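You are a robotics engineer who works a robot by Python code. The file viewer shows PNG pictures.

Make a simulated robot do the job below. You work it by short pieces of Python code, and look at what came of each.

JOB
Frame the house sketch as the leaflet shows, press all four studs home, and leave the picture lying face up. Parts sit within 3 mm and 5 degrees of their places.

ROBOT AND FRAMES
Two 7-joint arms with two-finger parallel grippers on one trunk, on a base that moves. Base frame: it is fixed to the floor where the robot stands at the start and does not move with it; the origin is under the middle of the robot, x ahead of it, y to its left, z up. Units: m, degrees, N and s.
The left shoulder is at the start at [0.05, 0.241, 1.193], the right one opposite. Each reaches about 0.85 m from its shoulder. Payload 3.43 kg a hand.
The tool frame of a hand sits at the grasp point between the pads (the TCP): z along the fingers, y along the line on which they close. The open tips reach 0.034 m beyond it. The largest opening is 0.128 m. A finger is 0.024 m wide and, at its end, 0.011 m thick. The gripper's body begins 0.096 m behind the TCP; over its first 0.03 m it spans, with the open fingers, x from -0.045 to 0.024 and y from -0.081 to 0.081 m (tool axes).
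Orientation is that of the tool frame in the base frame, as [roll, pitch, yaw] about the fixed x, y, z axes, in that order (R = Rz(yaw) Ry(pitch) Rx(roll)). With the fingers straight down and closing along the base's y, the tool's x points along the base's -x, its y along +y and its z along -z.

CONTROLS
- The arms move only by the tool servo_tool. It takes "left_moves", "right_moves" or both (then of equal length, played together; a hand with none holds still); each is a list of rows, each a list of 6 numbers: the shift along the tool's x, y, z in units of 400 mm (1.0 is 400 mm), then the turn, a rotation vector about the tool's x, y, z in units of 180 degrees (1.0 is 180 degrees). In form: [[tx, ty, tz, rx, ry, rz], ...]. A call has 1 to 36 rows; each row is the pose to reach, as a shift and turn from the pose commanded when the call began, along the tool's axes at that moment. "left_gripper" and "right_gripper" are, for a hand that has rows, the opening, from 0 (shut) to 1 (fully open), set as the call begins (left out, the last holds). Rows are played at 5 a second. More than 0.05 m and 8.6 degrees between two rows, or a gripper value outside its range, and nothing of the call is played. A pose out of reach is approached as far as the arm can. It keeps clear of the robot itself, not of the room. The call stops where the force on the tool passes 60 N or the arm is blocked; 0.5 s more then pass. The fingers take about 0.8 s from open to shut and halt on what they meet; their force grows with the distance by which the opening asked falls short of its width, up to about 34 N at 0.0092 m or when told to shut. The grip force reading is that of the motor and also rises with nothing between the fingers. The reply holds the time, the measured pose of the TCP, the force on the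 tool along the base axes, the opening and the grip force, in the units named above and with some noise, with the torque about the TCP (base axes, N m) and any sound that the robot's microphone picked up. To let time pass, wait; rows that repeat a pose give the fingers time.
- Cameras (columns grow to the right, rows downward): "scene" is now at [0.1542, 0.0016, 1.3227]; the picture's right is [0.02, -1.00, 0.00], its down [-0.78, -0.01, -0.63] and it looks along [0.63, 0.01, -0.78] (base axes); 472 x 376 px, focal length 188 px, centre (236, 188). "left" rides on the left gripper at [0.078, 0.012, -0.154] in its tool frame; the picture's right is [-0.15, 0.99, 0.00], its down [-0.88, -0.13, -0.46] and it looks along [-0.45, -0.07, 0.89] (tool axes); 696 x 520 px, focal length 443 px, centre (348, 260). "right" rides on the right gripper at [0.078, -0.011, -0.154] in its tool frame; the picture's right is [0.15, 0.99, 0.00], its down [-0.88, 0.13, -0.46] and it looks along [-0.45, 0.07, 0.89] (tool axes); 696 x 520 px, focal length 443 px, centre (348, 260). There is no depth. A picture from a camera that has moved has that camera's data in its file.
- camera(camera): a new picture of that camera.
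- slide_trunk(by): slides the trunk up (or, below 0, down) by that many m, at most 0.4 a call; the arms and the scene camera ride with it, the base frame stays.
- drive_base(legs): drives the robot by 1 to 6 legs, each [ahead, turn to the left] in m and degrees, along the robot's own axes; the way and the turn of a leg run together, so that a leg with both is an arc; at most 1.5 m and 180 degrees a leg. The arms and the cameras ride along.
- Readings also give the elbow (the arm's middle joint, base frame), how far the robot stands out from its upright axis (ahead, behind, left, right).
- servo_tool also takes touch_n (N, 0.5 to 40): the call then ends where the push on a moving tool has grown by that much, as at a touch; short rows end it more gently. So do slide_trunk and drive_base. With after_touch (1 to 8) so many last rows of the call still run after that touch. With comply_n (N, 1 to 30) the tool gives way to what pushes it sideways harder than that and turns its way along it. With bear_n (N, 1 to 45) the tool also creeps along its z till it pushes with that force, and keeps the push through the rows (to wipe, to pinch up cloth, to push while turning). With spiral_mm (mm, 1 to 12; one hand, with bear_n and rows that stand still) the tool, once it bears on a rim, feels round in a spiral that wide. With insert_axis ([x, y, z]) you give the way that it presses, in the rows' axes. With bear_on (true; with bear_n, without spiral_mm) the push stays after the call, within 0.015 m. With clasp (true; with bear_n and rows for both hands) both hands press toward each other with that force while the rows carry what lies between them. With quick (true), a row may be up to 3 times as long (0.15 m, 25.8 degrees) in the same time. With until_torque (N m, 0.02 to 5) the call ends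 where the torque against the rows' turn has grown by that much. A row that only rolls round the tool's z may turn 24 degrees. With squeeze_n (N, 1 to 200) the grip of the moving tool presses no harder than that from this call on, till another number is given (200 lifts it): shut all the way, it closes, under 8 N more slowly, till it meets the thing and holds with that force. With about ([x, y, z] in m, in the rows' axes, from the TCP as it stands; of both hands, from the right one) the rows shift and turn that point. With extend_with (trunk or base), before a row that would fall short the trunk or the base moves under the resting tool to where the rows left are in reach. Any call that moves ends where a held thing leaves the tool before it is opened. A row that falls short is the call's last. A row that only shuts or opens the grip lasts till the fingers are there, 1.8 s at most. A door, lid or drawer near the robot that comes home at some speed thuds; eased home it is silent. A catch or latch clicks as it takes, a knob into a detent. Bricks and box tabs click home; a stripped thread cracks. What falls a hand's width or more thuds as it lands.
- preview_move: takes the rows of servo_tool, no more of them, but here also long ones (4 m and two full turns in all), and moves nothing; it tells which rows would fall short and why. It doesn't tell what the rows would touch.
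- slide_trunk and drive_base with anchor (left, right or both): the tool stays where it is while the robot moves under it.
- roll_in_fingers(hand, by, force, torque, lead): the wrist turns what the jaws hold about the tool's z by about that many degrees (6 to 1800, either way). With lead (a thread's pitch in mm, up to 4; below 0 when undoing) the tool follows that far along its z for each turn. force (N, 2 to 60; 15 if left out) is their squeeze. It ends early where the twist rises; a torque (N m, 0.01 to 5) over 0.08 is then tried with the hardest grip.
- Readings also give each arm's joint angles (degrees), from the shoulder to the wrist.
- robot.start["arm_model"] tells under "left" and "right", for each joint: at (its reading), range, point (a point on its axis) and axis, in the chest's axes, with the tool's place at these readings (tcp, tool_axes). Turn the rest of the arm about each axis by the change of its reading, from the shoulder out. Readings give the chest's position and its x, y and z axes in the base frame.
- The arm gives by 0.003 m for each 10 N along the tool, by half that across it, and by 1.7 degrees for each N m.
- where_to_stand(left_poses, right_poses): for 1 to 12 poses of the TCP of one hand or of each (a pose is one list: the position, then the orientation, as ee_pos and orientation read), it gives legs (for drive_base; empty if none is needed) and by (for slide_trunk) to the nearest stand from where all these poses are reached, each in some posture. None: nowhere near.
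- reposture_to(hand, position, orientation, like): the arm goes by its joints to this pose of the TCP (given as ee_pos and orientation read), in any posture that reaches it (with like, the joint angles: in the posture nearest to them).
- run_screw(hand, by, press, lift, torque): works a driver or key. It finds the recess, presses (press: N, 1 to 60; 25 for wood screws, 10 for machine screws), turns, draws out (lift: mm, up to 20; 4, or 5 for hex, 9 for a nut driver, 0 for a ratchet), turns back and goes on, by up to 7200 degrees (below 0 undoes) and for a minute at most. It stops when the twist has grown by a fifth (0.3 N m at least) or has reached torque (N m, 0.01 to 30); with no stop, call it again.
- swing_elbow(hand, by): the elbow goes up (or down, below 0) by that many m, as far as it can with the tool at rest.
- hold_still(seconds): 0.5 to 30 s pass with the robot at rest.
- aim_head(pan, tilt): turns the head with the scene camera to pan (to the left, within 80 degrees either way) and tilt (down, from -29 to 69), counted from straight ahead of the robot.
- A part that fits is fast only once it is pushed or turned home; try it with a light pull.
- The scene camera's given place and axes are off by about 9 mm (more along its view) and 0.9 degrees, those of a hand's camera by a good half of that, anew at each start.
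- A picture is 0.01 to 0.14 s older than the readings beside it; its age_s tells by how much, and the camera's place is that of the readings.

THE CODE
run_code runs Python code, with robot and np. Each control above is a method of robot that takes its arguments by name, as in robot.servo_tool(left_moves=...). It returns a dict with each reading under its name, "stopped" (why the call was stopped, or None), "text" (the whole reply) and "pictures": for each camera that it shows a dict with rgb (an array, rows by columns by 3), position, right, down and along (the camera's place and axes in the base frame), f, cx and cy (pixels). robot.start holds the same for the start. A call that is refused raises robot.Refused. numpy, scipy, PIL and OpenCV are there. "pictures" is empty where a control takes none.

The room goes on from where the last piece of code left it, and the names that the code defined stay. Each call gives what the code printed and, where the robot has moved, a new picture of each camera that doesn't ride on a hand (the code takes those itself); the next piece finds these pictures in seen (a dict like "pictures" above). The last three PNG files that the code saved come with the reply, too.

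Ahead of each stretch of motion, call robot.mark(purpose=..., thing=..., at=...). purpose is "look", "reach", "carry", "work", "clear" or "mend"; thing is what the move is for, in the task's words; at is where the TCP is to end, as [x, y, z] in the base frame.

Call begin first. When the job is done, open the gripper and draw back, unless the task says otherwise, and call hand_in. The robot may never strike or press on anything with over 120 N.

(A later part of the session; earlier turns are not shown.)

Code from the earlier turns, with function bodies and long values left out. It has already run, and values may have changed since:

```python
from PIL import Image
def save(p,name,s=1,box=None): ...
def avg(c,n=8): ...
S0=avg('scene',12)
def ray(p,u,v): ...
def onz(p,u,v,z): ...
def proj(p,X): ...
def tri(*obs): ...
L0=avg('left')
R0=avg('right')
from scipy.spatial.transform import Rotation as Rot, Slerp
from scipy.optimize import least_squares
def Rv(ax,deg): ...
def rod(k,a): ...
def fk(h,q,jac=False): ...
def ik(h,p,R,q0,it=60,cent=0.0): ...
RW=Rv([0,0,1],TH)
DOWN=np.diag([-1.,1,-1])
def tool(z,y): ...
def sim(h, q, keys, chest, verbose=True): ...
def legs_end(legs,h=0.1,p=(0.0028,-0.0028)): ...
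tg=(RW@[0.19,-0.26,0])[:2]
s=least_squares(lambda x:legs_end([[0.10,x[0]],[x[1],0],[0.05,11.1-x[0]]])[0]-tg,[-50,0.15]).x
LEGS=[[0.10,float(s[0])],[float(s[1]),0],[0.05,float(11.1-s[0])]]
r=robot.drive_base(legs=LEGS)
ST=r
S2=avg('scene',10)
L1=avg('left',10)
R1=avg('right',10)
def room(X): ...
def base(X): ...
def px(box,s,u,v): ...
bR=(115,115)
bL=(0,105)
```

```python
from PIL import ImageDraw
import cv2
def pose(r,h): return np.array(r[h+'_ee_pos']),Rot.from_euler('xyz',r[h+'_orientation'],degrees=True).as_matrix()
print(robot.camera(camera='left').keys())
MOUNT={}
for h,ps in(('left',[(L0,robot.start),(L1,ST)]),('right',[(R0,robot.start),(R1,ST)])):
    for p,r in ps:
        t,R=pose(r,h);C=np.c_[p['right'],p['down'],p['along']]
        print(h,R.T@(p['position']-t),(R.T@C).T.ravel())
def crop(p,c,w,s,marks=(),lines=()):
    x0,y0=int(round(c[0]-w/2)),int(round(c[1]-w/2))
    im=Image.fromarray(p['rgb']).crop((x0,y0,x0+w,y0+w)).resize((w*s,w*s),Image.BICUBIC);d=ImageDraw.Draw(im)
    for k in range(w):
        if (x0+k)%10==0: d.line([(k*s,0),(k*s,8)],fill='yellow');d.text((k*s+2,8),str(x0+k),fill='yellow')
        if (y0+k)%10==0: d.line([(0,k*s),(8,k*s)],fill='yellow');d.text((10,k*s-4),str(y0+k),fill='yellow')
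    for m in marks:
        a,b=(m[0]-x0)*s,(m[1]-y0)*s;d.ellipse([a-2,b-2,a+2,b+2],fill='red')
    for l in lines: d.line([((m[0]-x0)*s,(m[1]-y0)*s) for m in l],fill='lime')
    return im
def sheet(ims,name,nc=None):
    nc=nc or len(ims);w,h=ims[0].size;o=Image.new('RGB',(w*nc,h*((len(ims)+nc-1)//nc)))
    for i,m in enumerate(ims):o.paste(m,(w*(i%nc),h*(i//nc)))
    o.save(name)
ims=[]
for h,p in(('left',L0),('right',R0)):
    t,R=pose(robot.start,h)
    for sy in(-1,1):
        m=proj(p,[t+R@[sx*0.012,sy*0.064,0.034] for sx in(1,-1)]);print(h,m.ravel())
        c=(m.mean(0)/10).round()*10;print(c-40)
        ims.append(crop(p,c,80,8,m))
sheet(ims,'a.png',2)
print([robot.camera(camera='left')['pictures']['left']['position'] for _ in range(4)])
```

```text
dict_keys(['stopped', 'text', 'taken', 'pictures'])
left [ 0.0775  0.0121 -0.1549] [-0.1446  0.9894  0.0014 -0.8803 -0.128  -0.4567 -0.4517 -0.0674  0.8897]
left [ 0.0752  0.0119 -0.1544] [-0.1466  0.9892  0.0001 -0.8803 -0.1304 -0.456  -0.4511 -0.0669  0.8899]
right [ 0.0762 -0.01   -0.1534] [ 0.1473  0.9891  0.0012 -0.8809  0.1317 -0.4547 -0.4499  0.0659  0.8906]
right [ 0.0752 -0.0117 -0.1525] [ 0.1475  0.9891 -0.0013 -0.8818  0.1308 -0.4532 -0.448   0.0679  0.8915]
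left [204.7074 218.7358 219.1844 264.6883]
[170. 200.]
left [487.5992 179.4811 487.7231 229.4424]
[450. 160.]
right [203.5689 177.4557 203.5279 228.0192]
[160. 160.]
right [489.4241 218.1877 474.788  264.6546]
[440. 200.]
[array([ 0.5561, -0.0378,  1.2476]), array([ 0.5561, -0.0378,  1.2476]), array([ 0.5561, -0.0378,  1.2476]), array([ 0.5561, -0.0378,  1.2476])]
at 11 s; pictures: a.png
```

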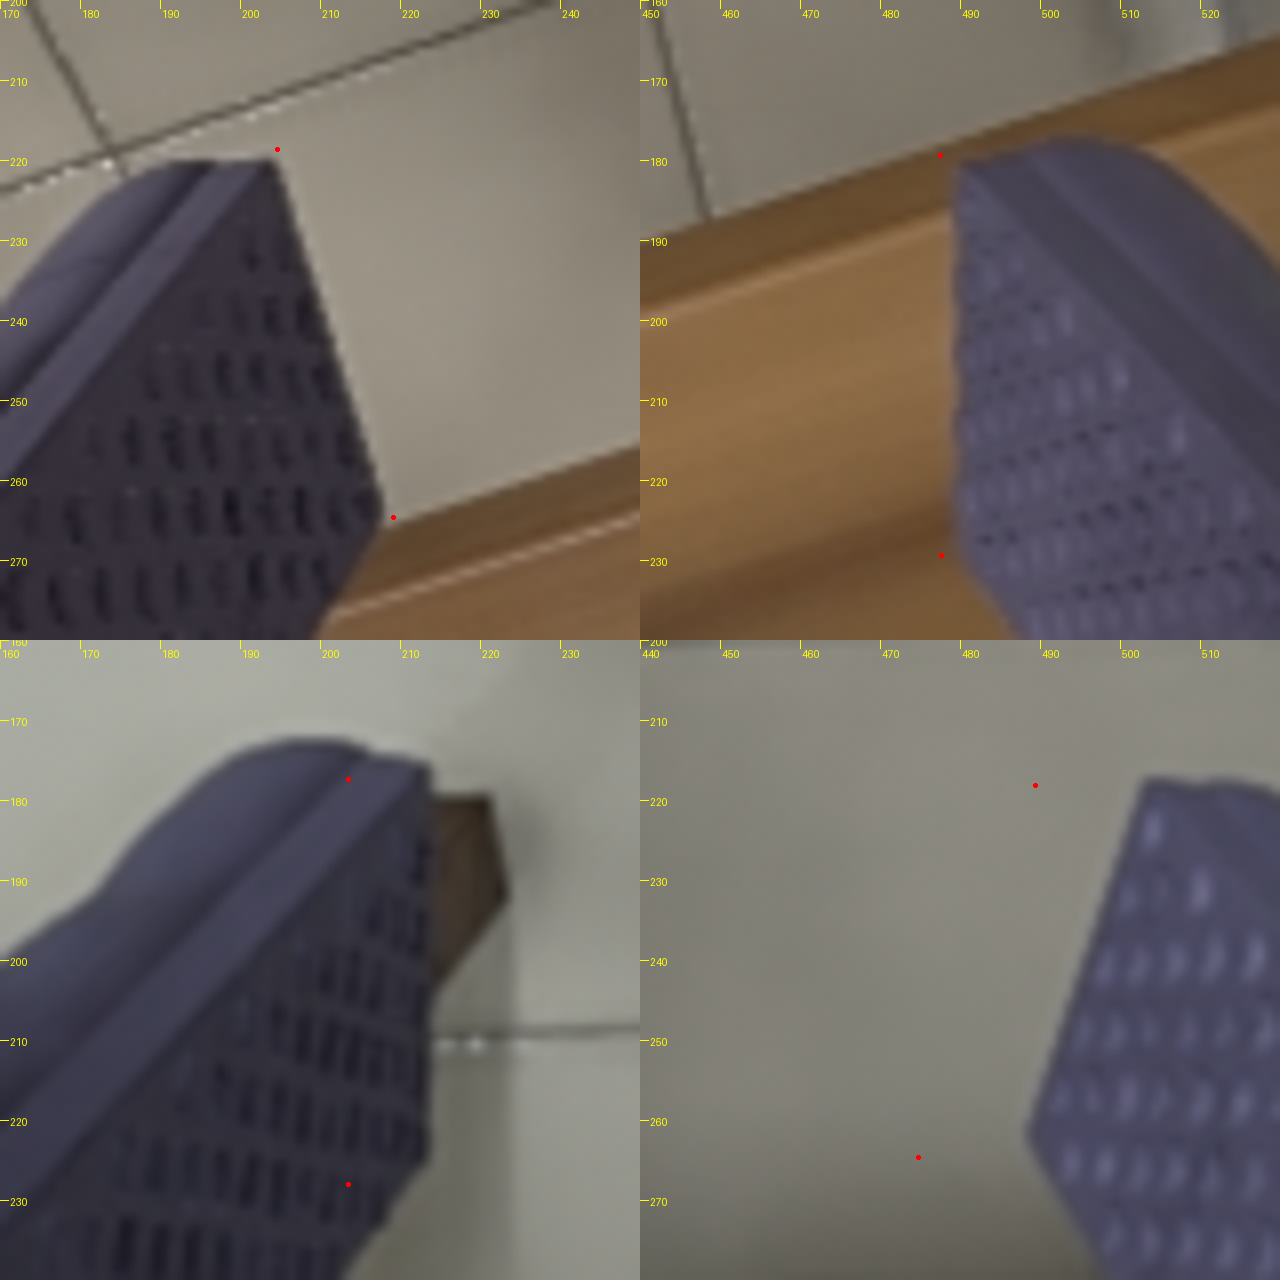

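```python
NOM={'left':(np.array([0.078,0.012,-0.154]),np.array([[-0.1456,0.9893,0.0007],[-0.8803,-0.1292,-0.4563],[-0.4514,-0.0671,0.8898]]).T),
     'right':(np.array([0.078,-0.011,-0.154]),np.array([[0.1474,0.9891,0.0],[-0.8813,0.1312,-0.454],[-0.449,0.0669,0.891]]).T)}
NOM={h:(t,Rot.from_matrix(C).as_matrix()) for h,(t,C) in NOM.items()}
CAL={'left':np.zeros(6),'right':np.zeros(6)}
def rpose(h,r=None):
    t,R=pose(r or ST,h);return RW.T@t,RW.T@R
def camof(v,cal=None,dp=None):
    h=v['hand'];c=(cal or CAL)[h];t,R=v['t'],v['R']
    if dp is not None: t=t+dp[:3];R=Rot.from_rotvec(dp[3:]).as_matrix()@R
    C=R@Rot.from_rotvec(c[3:]).as_matrix()@NOM[h][1]
    return dict(position=t+R@(NOM[h][0]+c[:3]),right=C[:,0],down=C[:,1],along=C[:,2],f=443.4,cx=348.,cy=260.,rgb=v.get('rgb'))
V={}
def view(name,h,n=6,p=None,r=None):
    p=p or avg(h,n);t,R=rpose(h,r);V[name]=dict(hand=h,t=t,R=R,rgb=p['rgb'],gap=(r or ST)[h+'_finger_gap'],given=p);return V[name]
def C(name): return camof(V[name])
view('L1','left',p=L1);view('R1','right',p=R1);view('L0','left',p=L0,r=robot.start);view('R0','right',p=R0,r=robot.start)
FING=[('left',(0.012,-0.064,0.034),(204.3,219.7)),('left',(-0.012,-0.064,0.034),(218.3,264.8)),('left',(0.012,0.064,0.034),(489.3,180.3)),('left',(-0.012,0.064,0.034),(489.2,229.2)),
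('right',(0.012,-0.064,0.034),(214.2,175.2)),('right',(-0.012,-0.064,0.034),(213.8,224.7)),('right',(0.012,0.064,0.034),(502.7,216.8)),('right',(-0.012,0.064,0.034),(488,261.7))]
OBS=[]
for n,a,b in[('NLo',(1268,265),(100,181)),('NLi',(1130,372),(48,332)),('hL',(1123,677),(238,646)),('FLi',(1050,937),(347,942)),('FLo',(1145,1034),(508,1025)),('NLbot',(1265,248),(152,168))]:
    OBS+=[('R1','a'+n,px(bR,5,*a)),('L1','a'+n,px(bL,6,*b))]
for n,a,b in[('s1',(721,323),(712,250)),('s2',(691,385),(770,503)),('s3',(663,441),(823,737))]: OBS+=[('R1',n,(a[0]/1.5,a[1]/1.5)),('L1',n,px(bL,6,*b))]
for n,a,b in[('t1',(815,294),(665,193)),('t2',(599,302),(462,264)),('t3',(601,62),(372,42)),('t4',(346,74),(165,127))]: OBS+=[('R0',n,(a[0]/1.5,a[1]/1.5)),('L0',n,(b[0]/1.5,b[1]/1.5))]
KZ={'t1':(0,.003),'t2':(0,.003),'t3':(0,.003),'t4':(0,.003)}
PT={}
def bundle(show=True):
    global CAL,DP
    from collections import Counter
    cnt=Counter(o[1] for o in OBS);names=[n for n in cnt if cnt[n]>1];ob=[o for o in OBS if o[1] in names];vs=sorted({o[0] for o in ob})
    X0=[tri(*[(C(o[0]),*o[2]) for o in ob if o[1]==n])[0] for n in names]
    def un(x): return {'left':x[:6],'right':x[6:12]},dict(zip(vs,x[14:14+6*len(vs)].reshape(-1,6))),dict(zip(names,x[14+6*len(vs):].reshape(-1,3)))
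    def f(x):
        cal,dp,X=un(x);cs={v:camof(V[v],cal,dp[v]) for v in vs}
        r=[(proj(cs[v],X[n])-uv)/0.4 for v,n,uv in ob]
        ct={h:camof(dict(hand=h,t=np.zeros(3),R=np.eye(3)),cal) for h in cal}
        r+=[(proj(ct[h],np.array(P)+[np.sign(P[0])*x[12],np.sign(P[1])*x[13],0])-uv)/0.4 for h,P,uv in FING]
        r+=[cal[h]/np.r_[[.004]*3,[.007]*3] for h in cal]+[x[12:14]/0.0004]
        r+=[dp[v]/np.r_[[.0005]*3,[.0015]*3] for v in vs]
        r+=[[(X[n][2]-z)/s] for n,(z,s) in KZ.items() if n in X]
        return np.concatenate(r)
    s=least_squares(f,np.r_[CAL['left'],CAL['right'],0,0,np.zeros(6*len(vs)),np.ravel(X0)],x_scale=0.001)
    CAL,DP,X=un(s.x);PT.update(X)
    if show:
        print('cal',CAL,s.x[12:14],'rms',np.sqrt(np.mean(s.fun[:2*len(ob)]**2))*0.4,'fing',np.sqrt(np.mean(s.fun[2*len(ob):2*len(ob)+2*len(FING)]**2))*0.4)
        print('bad',[(o[0],o[1],(e*0.4).round(1)) for o,e in zip(ob,s.fun[:2*len(ob)].reshape(-1,2)) if np.abs(e).max()>2.5])
        for n in names: print(n,X[n])
bundle()
# ---- motion helpers (room frame) ----
def dense(h,wps,blend=0.05):
    p,R=rpose(h);Ps=[p];Rs=[R]
    for w in wps: Ps.append(np.array(w[0],float));Rs.append(w[1])
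    L=[max(np.linalg.norm(Ps[i+1]-Ps[i]),0.33*Rot.from_matrix(Rs[i+1]@Rs[i].T).magnitude(),1e-5) for i in range(len(wps))]
    S=np.r_[0,np.cumsum(L)];s=np.linspace(0,S[-1],600)
    P=np.c_[[np.interp(s,S,np.array(Ps)[:,k]) for k in range(3)]].T
    Q=Slerp(S,Rot.from_matrix(Rs))(s).as_quat()
    for i in range(1,600):
        if Q[i]@Q[i-1]<0:Q[i]*=-1
    A=np.c_[P,Q];k=min(int(blend/2/S[-1]*600),250)
    if len(wps)>1 and k>0:
        E=np.r_[2*A[0]-A[k:0:-1],A,2*A[-1]-A[-2:-k-2:-1]]
        A=np.c_[[np.convolve(E[:,j],np.ones(2*k+1)/(2*k+1),'valid') for j in range(7)]].T
    return A,S[-1],(p,R)
def rows_of(h,wps,v=0.2,n=None,blend=0.05):
    A,L,(p,R)=dense(h,wps,blend)
    if n is None: n=max(1,int(np.ceil(L/(v*0.2)+(1.5 if L>0.012 else 0))))
    w=np.minimum(1,np.minimum((np.arange(n)+1)/2.2,(n-np.arange(n))/2.6));s=np.cumsum(w)/w.sum()
    B=np.c_[[np.interp(s*599,np.arange(600),A[:,j]) for j in range(7)]].T
    return [np.r_[R.T@(b[:3]-p)/0.4,Rot.from_matrix(R.T@Rot.from_quat(b[3:]).as_matrix()).as_rotvec()/np.pi].tolist() for b in B]
def rep(h,r=None):
    r=r or ST;p,R=rpose(h,r)
    ex=[l for l in r['text'].split('\n') if not l.startswith(('left_','right_','trunk','robot x','stands','chest','head','t:'))]
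    print(h,'t',r['t'],'p',p,'z',R[:,2].round(3),'y',R[:,1].round(3),'F',room(r[h+'_wrist_force']).round(1),'T',room(r[h+'_ft_torque']).round(2),'gap',r[h+'_finger_gap'],'g',r[h+'_grasp_force'],'\n   q',r[h+'_joint angles'],'elb',room(r[h+'_elbow']).round(3),'chest z',r['chest position'][2],'stop',r['stopped'],ex)
def prev(h,wps,**k): print(robot.preview_move(**{h+'_moves':rows_of(h,wps,**k)})['text'])
def go(h,wps,v=0.2,grip=None,n=None,blend=0.05,hold=0,**k):
    global ST
    rows=rows_of(h,wps,v,n,blend);rows+=[rows[-1]]*hold
    a={h+'_moves':rows}
    if grip is not None:a[h+'_gripper']=grip/0.128
    ST=robot.servo_tool(**a,**k);rep(h);return ST
def grip(h,g,n=1,**k):
    global ST
    ST=robot.servo_tool(**{h+'_moves':[[0]*6]*n,h+'_gripper':g/0.128},**k);rep(h);return ST
def mark(purpose,thing,p): robot.mark(purpose=purpose,thing=thing,at=base(p).round(4).tolist())
rep('right');rep('left')
prev('right',[([0.656,-0.502,0.87],DOWN),([0.656,-0.502,0.815],DOWN),([0.656,-0.502,0.87],DOWN),([0.656,-0.14,0.87],DOWN),([0.656,-0.14,0.815],DOWN)])
print('cable',[onz(C('L1'),u/1.5,v/1.5,0.779)[:2] for u,v in[(587,400),(598,305),(640,258),(760,198),(880,208)]],'leaflet',onz(C('L1'),442/1.5,417/1.5,0.777),'strip',onz(C('L1'),213/1.5,181/1.5,0.777))
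```

```text
cal {'left': array([-0.002 ,  0.0019, -0.0001,  0.0096,  0.0059,  0.0014]), 'right': array([-0.0028, -0.0051,  0.0025, -0.003 , -0.0092, -0.0015])} [-0.0004  0.0002] rms 0.15064589111935944 fing 0.16153604088671947
bad []
aNLo [ 0.5739 -0.4936  0.7938]
aNLi [ 0.5963 -0.5148  0.7941]
ahL [ 0.6555 -0.5084  0.7954]
aFLi [ 0.7154 -0.5155  0.7959]
aFLo [ 0.7377 -0.4933  0.7945]
aNLbot [ 0.5743 -0.4935  0.781 ]
s1 [ 0.5994 -0.3893  0.8051]
s2 [ 0.6423 -0.3963  0.8047]
s3 [ 0.6855 -0.4037  0.8039]
t1 [0.6672 0.2064 0.0007]
t2 [ 0.6652 -0.1922  0.0002]
t3 [ 0.2645 -0.1916  0.0009]
t4 [ 0.262  -0.5959 -0.0021]
right t 10.6 p [ 0.5456 -0.5115  1.0204] z [ 0.002 -0.    -1.   ] y [ 0.012  1.    -0.   ] F [ 0.3  0.5 -0.1] T [ 0.03 -0.02  0.03] gap 0.128 g 0.0 
   q [66.6, 55.3, -49.3, 124.5, -89.2, 114.6, -115.3] elb [ 0.407 -0.75   1.128] chest z 1.1932 stop None []
left t 10.6 p [ 0.6132 -0.1578  1.0932] z [-0. -0. -1.] y [ 0.01  1.   -0.  ] F [ 0.   0.2 -0.1] T [0.04 0.03 0.  ] gap 0.1278 g 0.2 
   q [99.6, 29.4, -77.2, 99.9, 101.7, -105.6, 73.1] elb [0.513 0.114 1.244] chest z 1.1932 stop None []
right hand would fall short: row 15, 16, 17, 18, 19, 20 (row 15: the arm would meet the other arm; short by 0.018 m and 0.0 degrees; no clear posture reaches the last pose from here; it does with the base 0.1 m ahead and 0.0 to the left; it does with the tool turned by [3.0, -15.0, 0.0] degrees about the base axes; with extend_with the robot looks for a place from which the rows are in reach)
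cable [array([ 0.7878, -0.136 ]), array([ 0.71  , -0.1189]), array([ 0.6793, -0.0855]), array([ 0.6501, -0.001 ]), array([0.6697, 0.0804])] leaflet [ 0.7865 -0.2538  0.777 ] strip [ 0.5808 -0.3704  0.777 ]
at 11 s; pictures: scene
```

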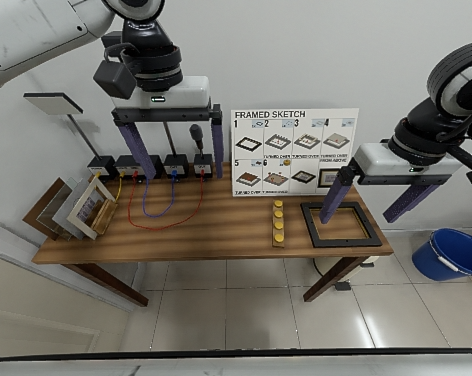

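```python
mark('reach','frame',[0.656,-0.505,0.82])
go('right',[([0.656,-0.505,0.865],DOWN)],grip=0.056)
view('R2','right');view('L2','left')
save(V['R2'],'a.png',2)
```

```text
right t 12.5 p [ 0.6574 -0.5055  0.8626] z [-0.    -0.003 -1.   ] y [ 0.002  1.    -0.003] F [0.1 0.1 0.4] T [-0.    0.04  0.01] gap 0.0558 g 0.1 
   q [64.6, 45.9, -72.4, 96.9, -107.5, 91.0, -132.5] elb [ 0.439 -0.711  1.099] chest z 1.1932 stop None ["right joints allow a turn about the tool's z of: [320.0, -40.0]"]
at 12 s; pictures: scene, a.png
```

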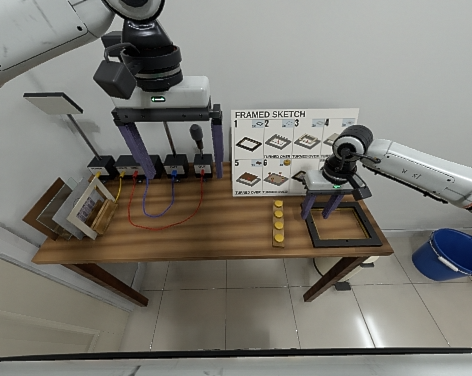

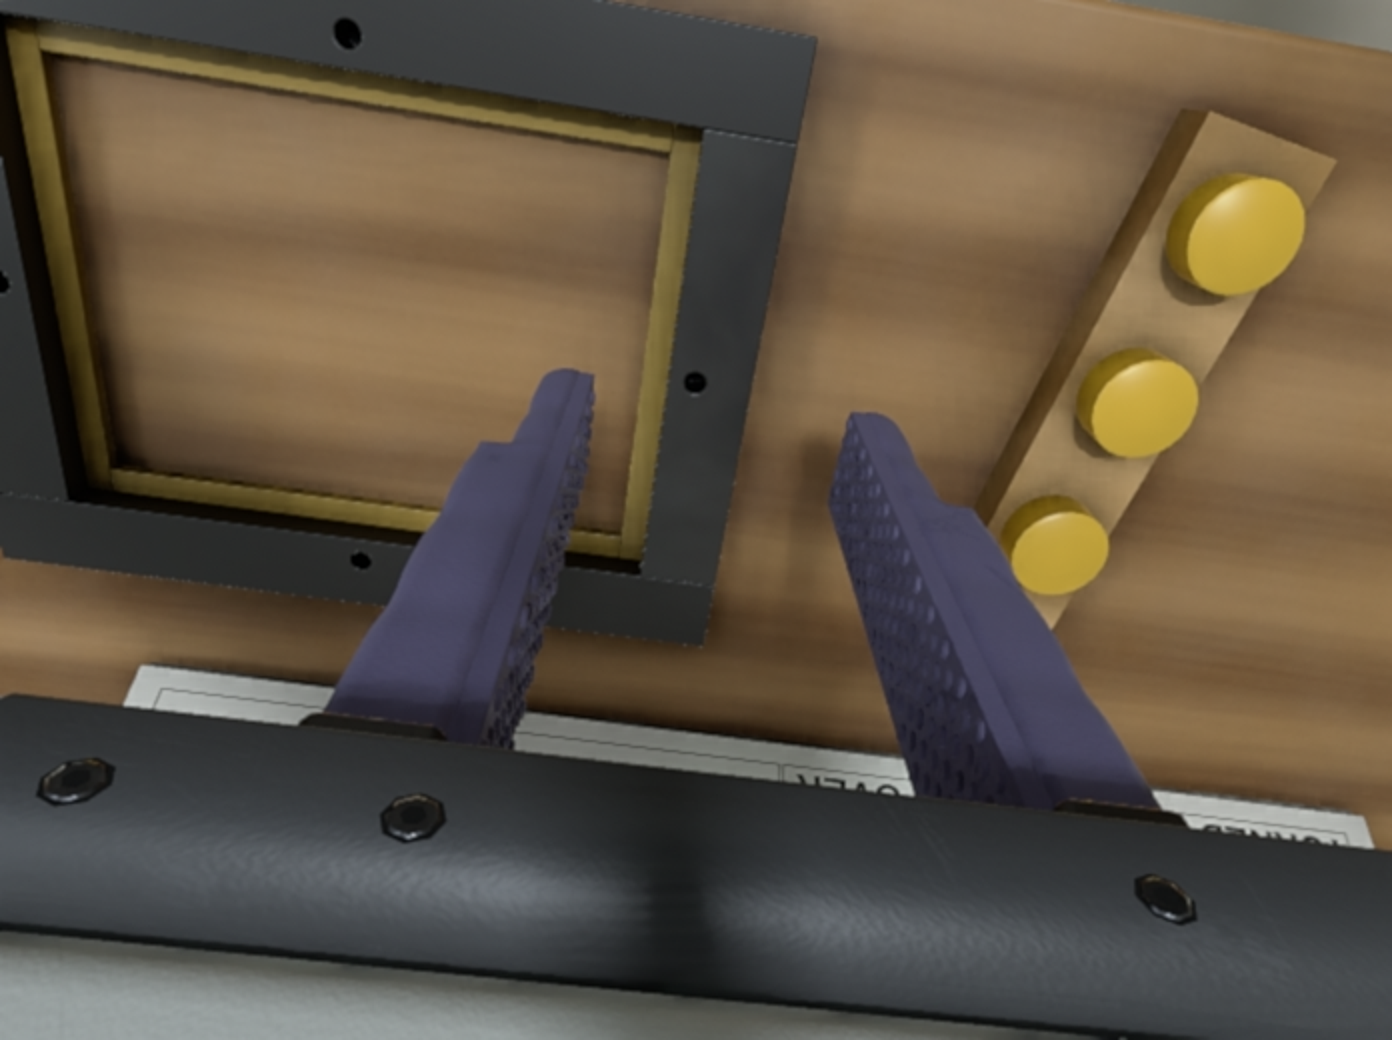

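```python
g=dict(NLo=(816,37),NLi=(703,129),FLi=(641,574),FLo=(703,646),hL=(695,382),hN=(347,33),hF=(360,560),FRi=(68,501),lipNL=(670,153),lipFR=(111,468),fa=(594,375),fb=(851,412))
sheet([crop(V['R2'],np.array(c)/2,30,12,[np.array(c)/2]) for c in g.values()],'a.png',4)
print([(n,np.round(np.array(c)/2-15)) for n,c in g.items()])
save(V['R2'],'b.png',5,(480,40,680,320))
def fkroom(h,r=None):
    r=r or ST;p,R,_=fk(h,r[h+'_joint angles']);A=np.array(r['chest axes']).T
    return room(A@p+r['chest position'])
for h in('left','right'):print(fkroom(h),rpose(h)[0])
print(ST['text'])
```

```text
[('NLo', array([393.,   4.])), ('NLi', array([336.,  50.])), ('FLi', array([306., 272.])), ('FLo', array([336., 308.])), ('hL', array([332., 176.])), ('hN', array([158.,   2.])), ('hF', array([165., 265.])), ('FRi', array([ 19., 236.])), ('lipNL', array([320.,  62.])), ('lipFR', array([ 40., 219.])), ('fa', array([282., 172.])), ('fb', array([410., 191.]))]
[ 0.614  -0.1582  1.0935] [ 0.6135 -0.1576  1.0931]
[ 0.6566 -0.5057  0.8629] [ 0.6574 -0.5055  0.8626]
t: 12.5
left_ee_pos: [0.6324, -0.0354, 1.0931]
left_orientation: [-180.0, 0.0, -169.4]
left_wrist_force: [-0.2, 0.3, 0.5]
left_ft_torque: [0.02, 0.01, -0.01]
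left_finger_gap: 0.1278
left_grasp_force: 0.1
left_joint angles: [99.7, 29.4, -77.2, 99.9, 101.7, -105.6, 73.1]
left_elbow: [0.4814, 0.2111, 1.2445]
right_ee_pos: [0.7431, -0.3682, 0.8626]
right_orientation: [-179.8, 0.0, -168.9]
right_wrist_force: [0.1, 0.1, 0.4]
right_ft_torque: [-0.01, 0.04, 0.01]
right_finger_gap: 0.0558
right_grasp_force: 0.1
right_joint angles: [64.6, 45.9, -72.4, 96.9, -107.5, 91.0, -132.5]
right_elbow: [0.5686, -0.6119, 1.0987]
right joints allow a turn about the tool's z of: [320.0, -40.0]
trunk travel left (down, up): [-0.364, 0.037]
robot x, y, heading: [0.2315, -0.2159, 10.5]
stands out: [0.522, 0.28, 0.44, 0.52]
chest position: [0.2321, -0.2189, 1.1932]
chest axes: [[0.9831, 0.1828, 0.0], [-0.1828, 0.9831, 0.0], [0.0, 0.0, 1.0]]
head pan, tilt: [0.0, 48.0]
at 12 s; pictures: a.png, b.png
```

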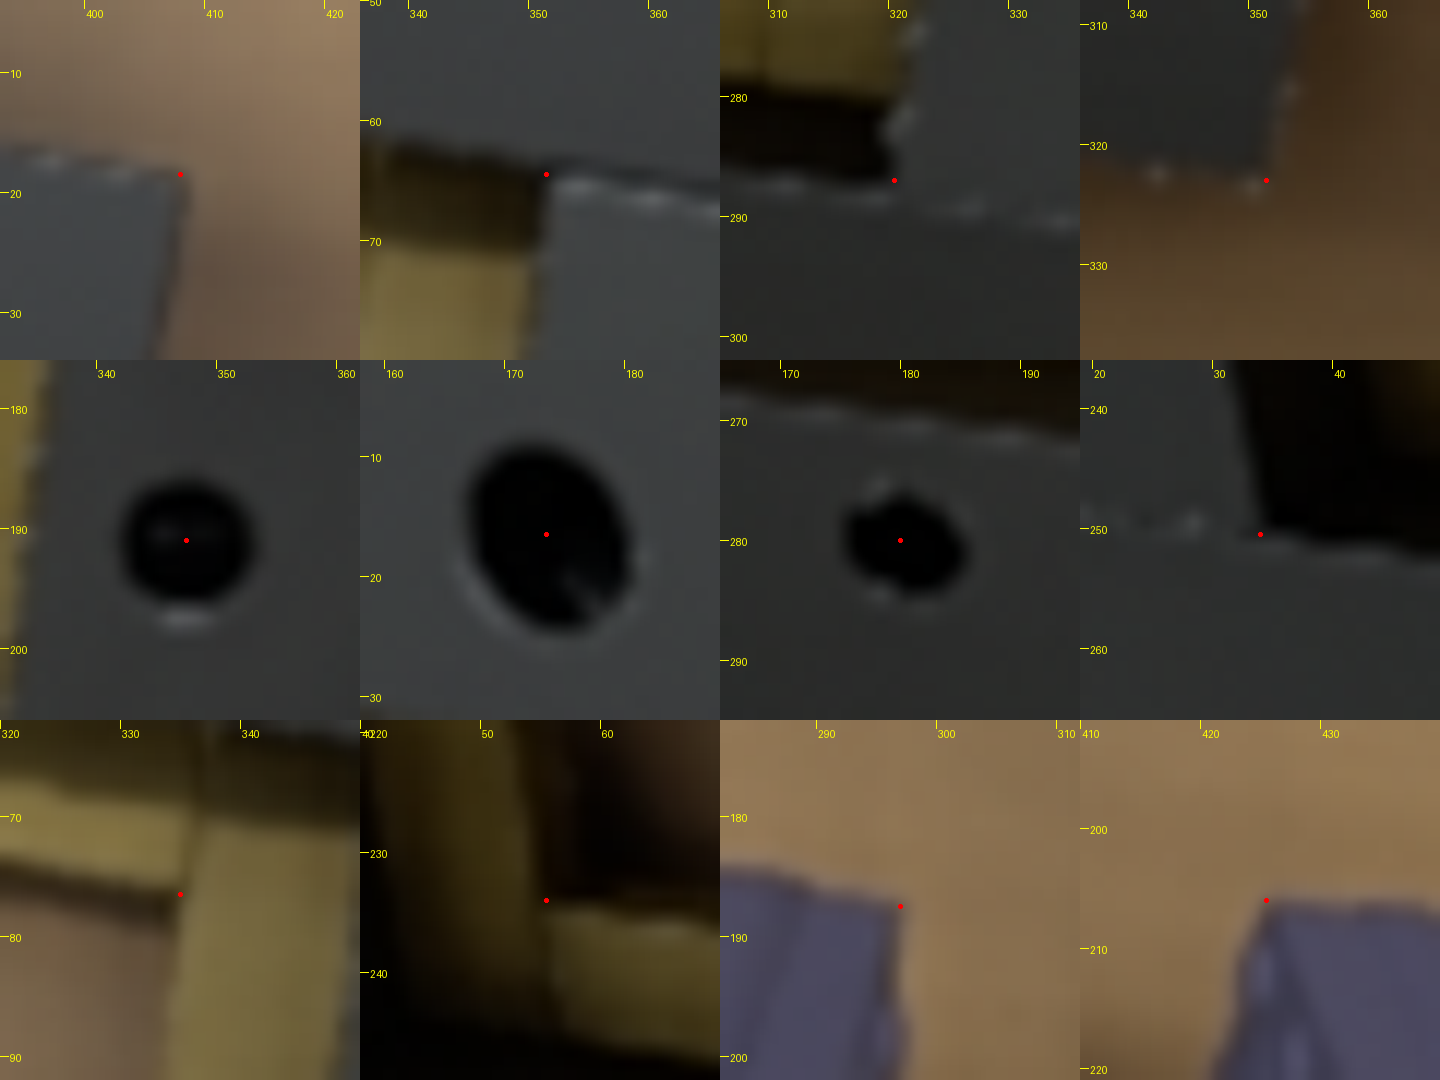

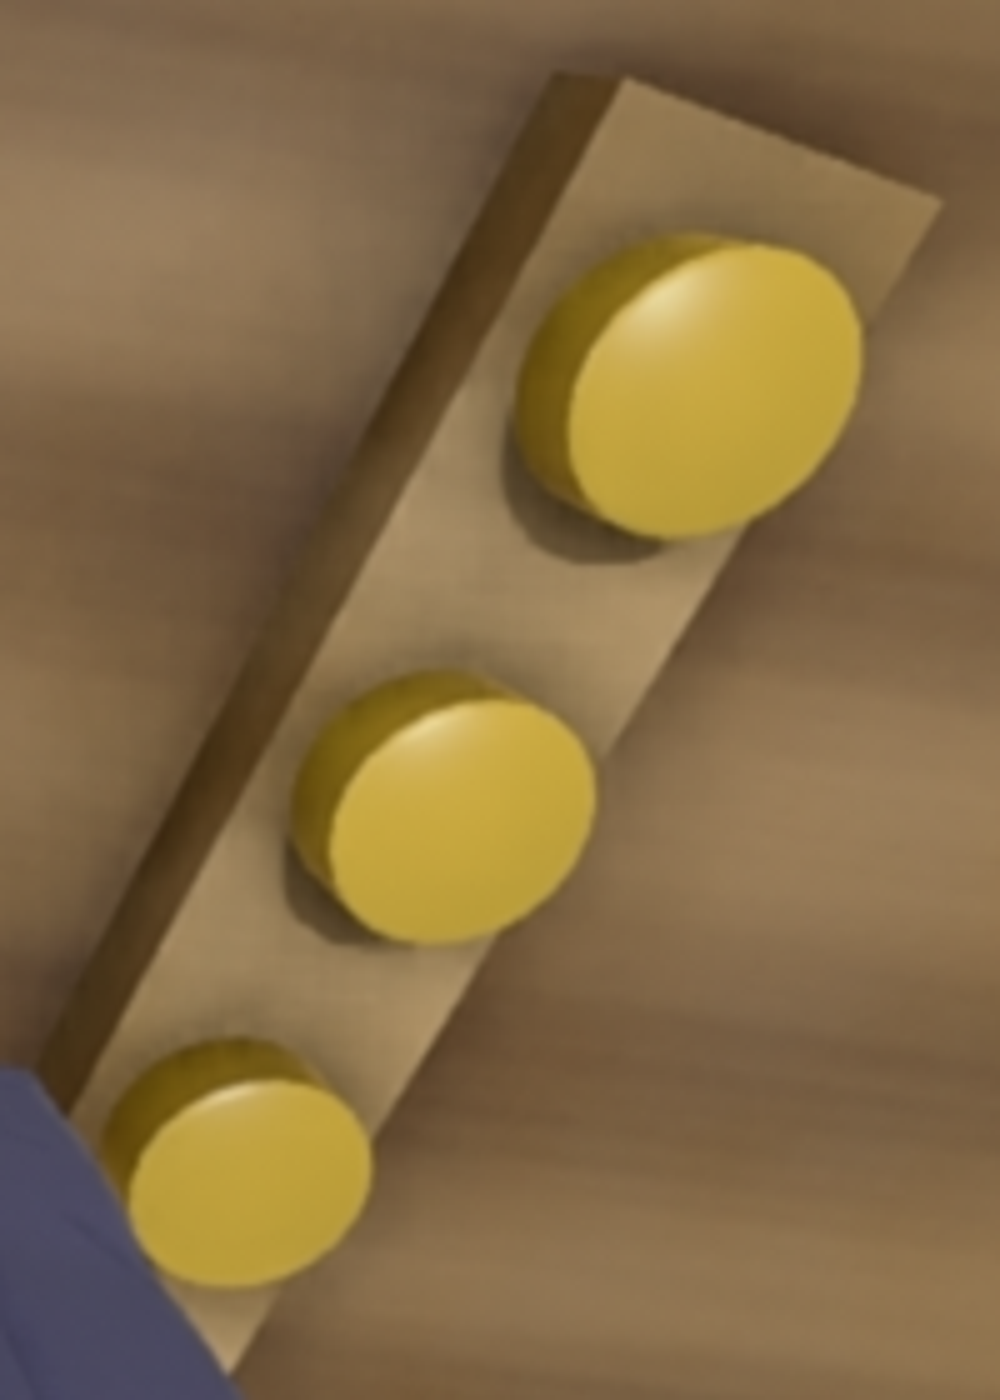

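```python
for n,uv in dict(NLo=(408.8,18.3),NLi=(351.5,64.3),FLi=(320.3,287),FLo=(351.7,324.2),hL=(347.6,191.1),hN=(173.7,16.7),hF=(180.4,280.4)).items(): OBS.append(('R2','a'+n,uv))
OBS+=[('R1','ahN',px(bR,5,673,267)),('R1','ahF',px(bR,5,648,919))]
b2=(480,40)
OBS+=[('R2','s1',px(b2,5,714,392)),('R2','s2',px(b2,5,463,822)),('R2','s3',px(b2,5,251,1184)),('R2','stA',px(b2,5,624,78)),('R2','stB',px(b2,5,944,202)),('L1','stA',px(bL,6,611,101)),('L1','stB',px(bL,6,817,103))]
FING+=[('right',(0.012,-0.0279,0.034),(297.2,187.4)),('right',(0.012,0.0279,0.034),(425.3,205.9))]
bundle()
c=C('R2');zt=PT['ahL'][2]
print('FRi',onz(c,34,250.5,zt),'hR',onz(c,0,141,zt),'NRi',onz(C('R1'),*px(bR,5,207,245),zt),'NRo',onz(C('R1'),*px(bR,5,68,101),zt))
for dz in(0.006,0.008,0.009,0.01,0.012,0.013): print(dz,onz(c,351,71,zt-dz),onz(c,321,280,zt-dz),onz(c,335,76.5,zt-dz),onz(c,55.5,234,zt-dz),onz(c,334.3,79.5,zt-dz))
print('hole d',np.linalg.norm(onz(c,342,191,zt)-onz(c,353.3,191,zt)))
z=PT['s2'][2];print('stud d',[np.linalg.norm(onz(c,*px(b2,5,*q),z)-onz(c,*px(b2,5,463,822),z)) for q in[(329,840),(598,800),(500,698),(440,946)]])
for dz in(.008,.009,.01,.012):print(dz,[np.linalg.norm((onz(c,*px(b2,5,*q),z-dz)-onz(c,*px(b2,5,463,822),z))[:2]) for q in[(293,810),(440,670),(340,712)]])
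print('edge',[onz(c,u/2,v/2,PT['aNLbot'][2]) for u,v in[(1020,0),(1390,50)]])
```

```text
cal {'left': array([-0.0012,  0.0025, -0.0014,  0.0118,  0.0047,  0.0027]), 'right': array([-0.002 , -0.0044,  0.0009,  0.0006, -0.0095, -0.0007])} [-0.0003  0.0007] rms 0.23211333697795067 fing 0.19322889290611106
bad []
aNLo [ 0.5735 -0.4951  0.7941]
aNLi [ 0.5957 -0.517   0.7941]
ahL [ 0.6552 -0.5101  0.7959]
aFLi [ 0.7148 -0.5173  0.7962]
aFLo [ 0.738  -0.4952  0.7952]
aNLbot [ 0.5739 -0.4951  0.7812]
s1 [ 0.599  -0.3907  0.8048]
s2 [ 0.6422 -0.3977  0.8048]
s3 [ 0.6854 -0.4049  0.8048]
t1 [ 0.6676  0.2036 -0.    ]
t2 [ 0.6652 -0.1955  0.0002]
t3 [ 0.2639 -0.1945  0.0007]
t4 [ 0.261  -0.5995 -0.0017]
ahN [ 0.5882 -0.598   0.7926]
ahF [ 0.7258 -0.5991  0.7908]
stA [ 0.5749 -0.404   0.7937]
stB [ 0.5805 -0.3701  0.7934]
FRi [ 0.715  -0.678   0.7959] hR [ 0.655  -0.6839  0.7959] NRi [ 0.5951 -0.6767  0.7959] NRo [ 0.5733 -0.6983  0.7959]
0.006 [ 0.5987 -0.5175  0.7899] [ 0.7134 -0.518   0.7899] [ 0.6021 -0.5247  0.7899] [ 0.7061 -0.6685  0.7899] [ 0.6035 -0.5248  0.7899]
0.008 [ 0.5988 -0.5175  0.7879] [ 0.7146 -0.518   0.7879] [ 0.6023 -0.5247  0.7879] [ 0.7072 -0.6698  0.7879] [ 0.6037 -0.5249  0.7879]
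0.009 [ 0.5989 -0.5175  0.7869] [ 0.7152 -0.518   0.7869] [ 0.6024 -0.5247  0.7869] [ 0.7078 -0.6705  0.7869] [ 0.6038 -0.5249  0.7869]
0.01 [ 0.599  -0.5175  0.7859] [ 0.7158 -0.518   0.7859] [ 0.6025 -0.5247  0.7859] [ 0.7083 -0.6712  0.7859] [ 0.6039 -0.5249  0.7859]
0.012 [ 0.5991 -0.5175  0.7839] [ 0.717  -0.518   0.7839] [ 0.6027 -0.5248  0.7839] [ 0.7094 -0.6725  0.7839] [ 0.6041 -0.5249  0.7839]
0.013 [ 0.5992 -0.5175  0.7829] [ 0.7175 -0.518   0.7829] [ 0.6028 -0.5248  0.7829] [ 0.71   -0.6731  0.7829] [ 0.6042 -0.525   0.7829]
hole d 0.005844880262428986
stud d [np.float64(0.01317388338419599), np.float64(0.013119671066340256), np.float64(0.012845370516088764), np.float64(0.013572088962178498)]
0.008 [np.float64(0.013808521943309416), np.float64(0.013386473478554213), np.float64(0.014140326727086254)]
0.009 [np.float64(0.013415251957311474), np.float64(0.013031514669477879), np.float64(0.013584325284671808)]
0.01 [np.float64(0.013035635050149886), np.float64(0.012693333852351014), np.float64(0.0130284629127753)]
0.012 [np.float64(0.012322363454936869), np.float64(0.01207287727316987), np.float64(0.011917233216876582)]
edge [array([ 0.5591, -0.4502,  0.7812]), array([ 0.5563, -0.3619,  0.7812])]
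at 12 s; pictures: none, as the robot has not moved
```

```python
X,e=tri((S0,248/3,187/3),(S2,72/3,280/3));print('lamp',room(X),e)
X,e=tri((S0,688/3,255/3),(S2,585/3,373/3));print('mic',room(X),e)
prev('left',[([0.697,0.257,0.985],DOWN)])
```

```text
lamp [0.8962 0.3227 1.1151] [0.0002, 0.0002]
mic [ 0.9013 -0.1362  1.0143] [0.0007, 0.0007]
every row is in reach
at 12 s; pictures: scene
```

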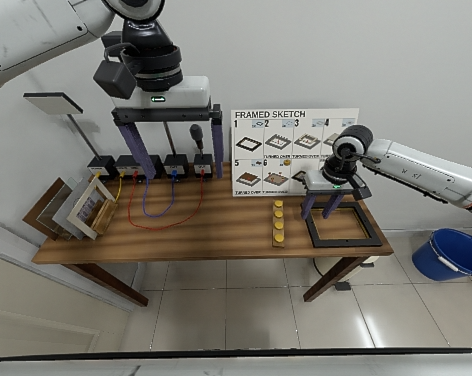

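```python
mark('reach','glass pane',[0.697,0.257,0.926])
go('left',[([0.675,0.13,1.01],DOWN)],grip=0.026)
view('L3','left')
mark('reach','frame',[0.6555,-0.506,0.8215])
go('right',[([0.6555,-0.506,0.8215],DOWN)],v=0.1)
view('R3','right')
save(V['L3'],'a.png',2);save(V['R3'],'b.png',2)
```

```text
left t 14.9 p [0.676  0.1309 1.0087] z [-0.002  0.    -1.   ] y [ 0.005  1.    -0.   ] F [-0.1  0.6  0.8] T [-0.01 -0.03  0.  ] gap 0.0258 g 0.1 
   q [91.7, 62.4, -82.9, 88.2, 90.5, -98.6, 26.3] elb [0.403 0.246 1.197] chest z 1.1929 stop None ["left joints allow a turn about the tool's z of: [190.0, -140.0]"]
right t 16.2 p [ 0.6541 -0.5064  0.8213] z [-0.     0.005 -1.   ] y [-0.005  1.     0.005] F [ 0.2 -0.7  0.4] T [-0.01  0.   -0.01] gap 0.0558 g 0.1 
   q [60.8, 45.6, -74.1, 94.7, -110.2, 85.9, -134.1] elb [ 0.432 -0.71   1.082] chest z 1.1929 stop None ["right joints allow a turn about the tool's z of: [330.0, -40.0]"]
at 16 s; pictures: scene, a.png, b.png
```

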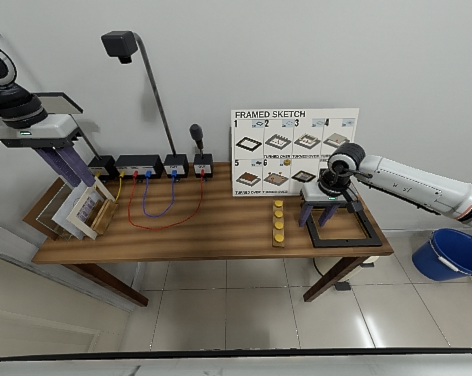

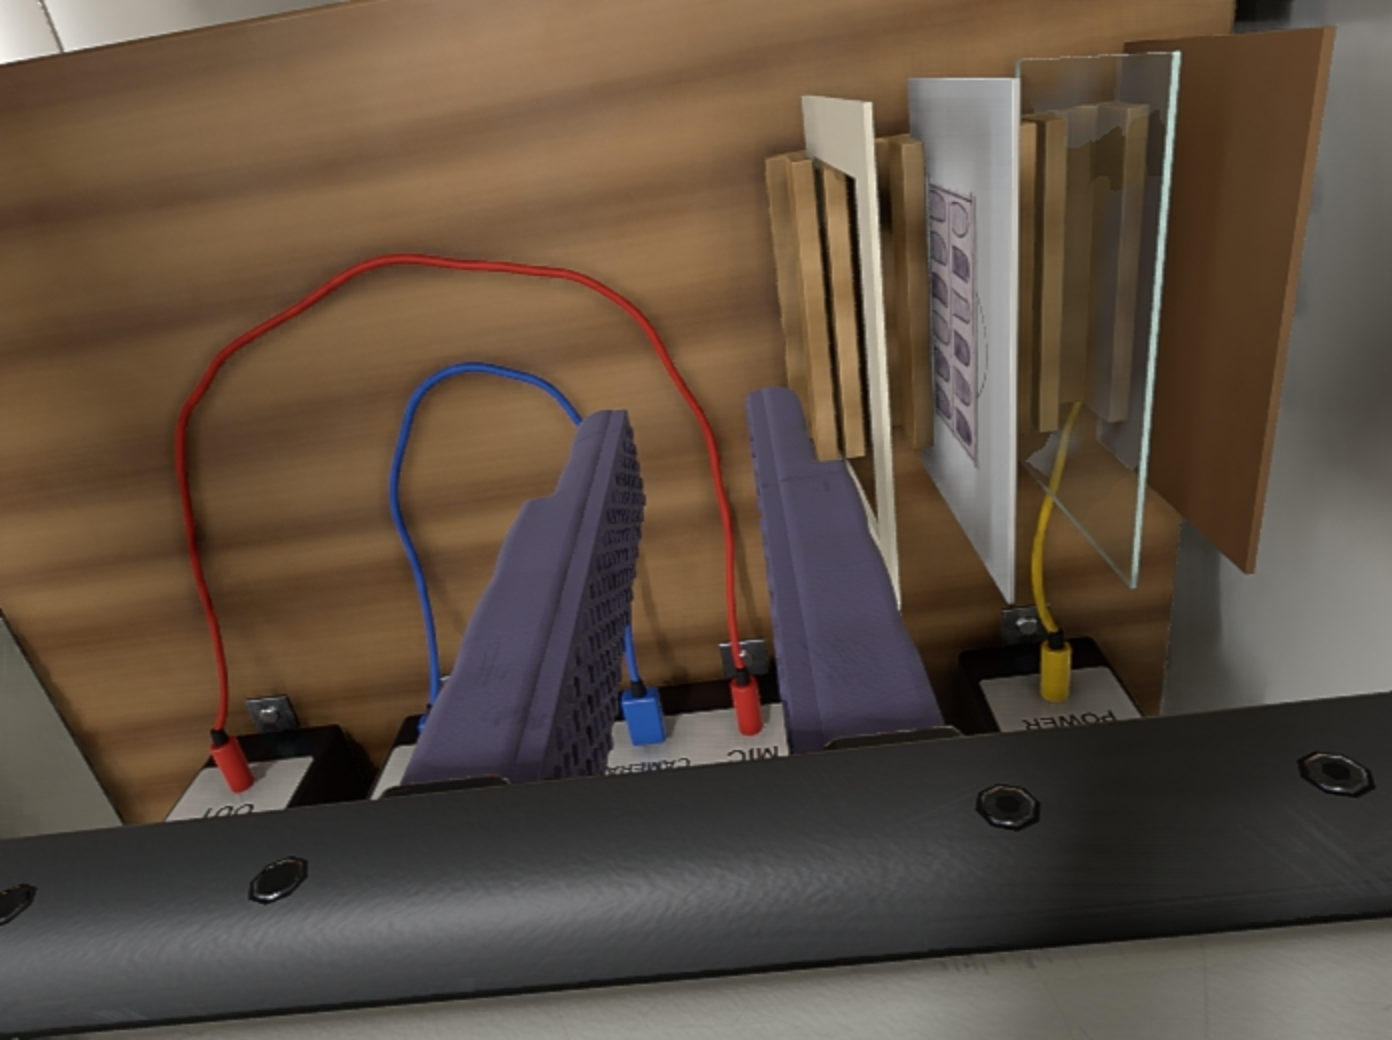

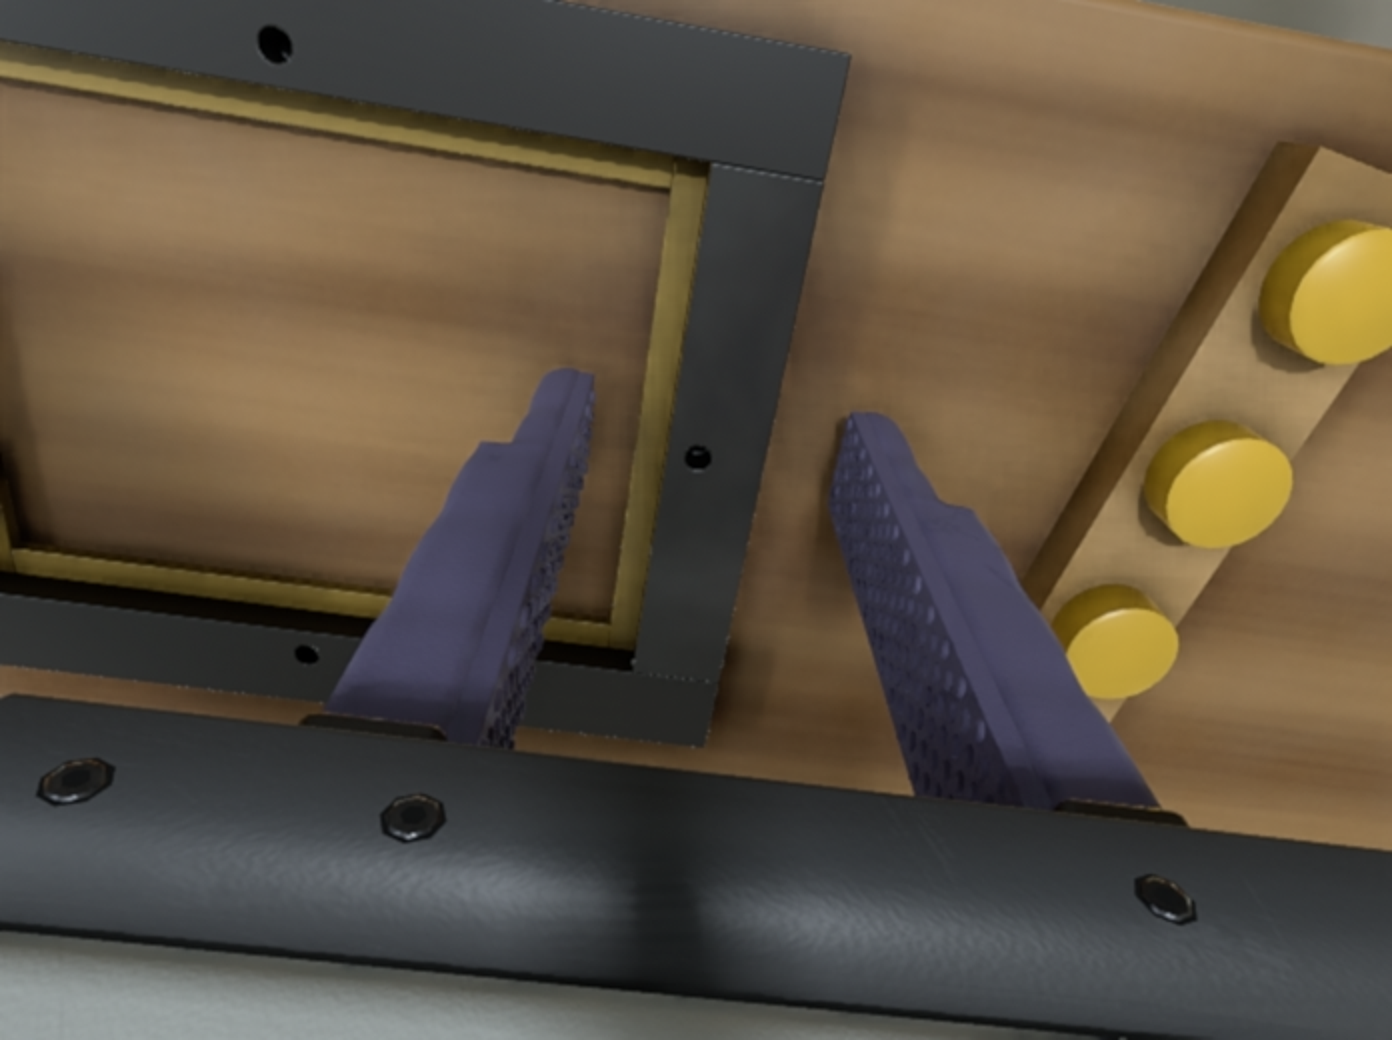

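```python
def blob(v,c,r=10,th=0.5):
    g=v['rgb'].astype(float).mean(2);x0,y0=int(c[0]-r),int(c[1]-r);x0=max(x0,0);y0=max(y0,0)
    w=cv2.resize(g[y0:y0+2*r+1,x0:x0+2*r+1],None,fx=8,fy=8,interpolation=cv2.INTER_CUBIC)
    ci=(int((c[1]-y0)*8),int((c[0]-x0)*8));lo=np.percentile(w[ci[0]-16:ci[0]+16,ci[1]-16:ci[1]+16],20);hi=np.median(w[w>lo+12])
    n,lab,st,ce=cv2.connectedComponentsWithStats((w<lo+th*(hi-lo)).astype(np.uint8))
    k=1+np.argmin([np.hypot(e[0]-ci[1],e[1]-ci[0])+(1e3 if s[4]<200 else 0) for e,s in zip(ce[1:],st[1:])])
    return np.array([x0+(ce[k][0]+.5)/8,y0+(ce[k][1]+.5)/8])
for n,uv in dict(hL=(698,457),hN=(275,45),hF=(306,654)).items(): b=blob(V['R3'],np.array(uv)/2,14 if n=='hN' else 9);print(n,b);OBS.append(('R3','a'+n,b))
for n,uv in dict(aNLo=(852,54),aNLi=(711,163),aFLo=(706,747),stA=(1320,147),s2=(1227,492)).items(): OBS.append(('R3',n,np.array(uv)/2))
FING+=[('left',(0.012,-0.0129,0.034),(313.2,204.8)),('left',(0.012,0.0129,0.034),(373.2,196.3))]
bundle()
r=robot.preview_move(left_moves=[[0]*6]);print(r.keys())
sheet([crop(V['L3'],c,30,12,[c]) for c in[(313.2,204.8),(373.2,196.3)]],'a.png')
```

```text
hL [349.0724 228.8951]
hN [137.2931  22.0302]
hF [153.0896 327.4508]
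cal {'left': array([-0.0013,  0.0024, -0.0016,  0.0112,  0.0054,  0.0025]), 'right': array([-0.0021, -0.0046,  0.0008,  0.    , -0.0091, -0.0009])} [-0.0003  0.0007] rms 0.248001588669042 fing 0.1747554676659258
bad []
aNLo [ 0.5734 -0.4949  0.7938]
aNLi [ 0.5955 -0.517   0.7936]
ahL [ 0.6553 -0.5101  0.7954]
aFLi [ 0.715  -0.5173  0.7956]
aFLo [ 0.7381 -0.4951  0.7944]
aNLbot [ 0.5738 -0.495   0.7808]
s1 [ 0.599  -0.3905  0.8045]
s2 [ 0.6422 -0.3976  0.8042]
s3 [ 0.6855 -0.4048  0.8044]
t1 [0.667  0.2044 0.0001]
t2 [ 0.6647 -0.1947  0.0001]
t3 [ 0.2635 -0.1938  0.0008]
t4 [ 0.2606 -0.5988 -0.0019]
ahN [ 0.5879 -0.5978  0.7932]
ahF [ 0.7233 -0.598   0.7943]
stA [ 0.5749 -0.4037  0.7937]
stB [ 0.5804 -0.3699  0.7932]
dict_keys(['stopped', 'text', 'every row is in reach', 'pictures'])
at 16 s; pictures: scene, a.png
```

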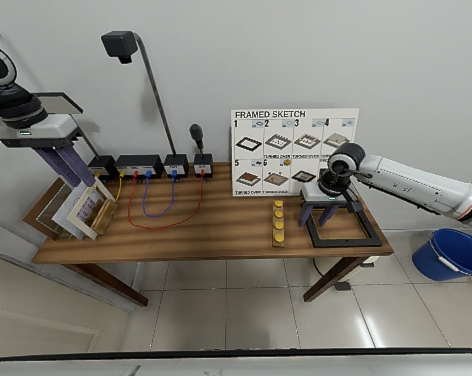

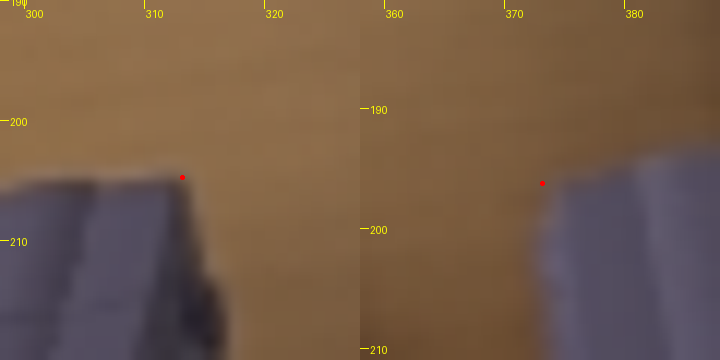

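```python
grip('right',0.0);rep('left')
view('R4','right',2);save(V['R4'],'a.png',1.5)
```

```text
right t 17.3 p [ 0.6539 -0.5062  0.8218] z [-0.     0.005 -1.   ] y [-0.005  1.     0.005] F [-0.  -0.6  0.8] T [ 0.   -0.04 -0.01] gap 0.0215 g 34.4 
   q [60.8, 45.6, -74.1, 94.8, -110.1, 85.9, -134.0] elb [ 0.432 -0.71   1.082] chest z 1.1929 stop None ["right joints allow a turn about the tool's z of: [330.0, -40.0]"]
left t 17.3 p [0.6759 0.1304 1.009 ] z [ 0.     0.002 -1.   ] y [0.003 1.    0.002] F [-0.  -0.2  0.2] T [0.03 0.04 0.01] gap 0.0258 g 0.0 
   q [91.7, 62.4, -83.0, 88.4, 90.4, -98.6, 26.5] elb [0.403 0.246 1.197] chest z 1.1929 stop None ["right joints allow a turn about the tool's z of: [330.0, -40.0]"]
at 17 s; pictures: scene, a.png
```

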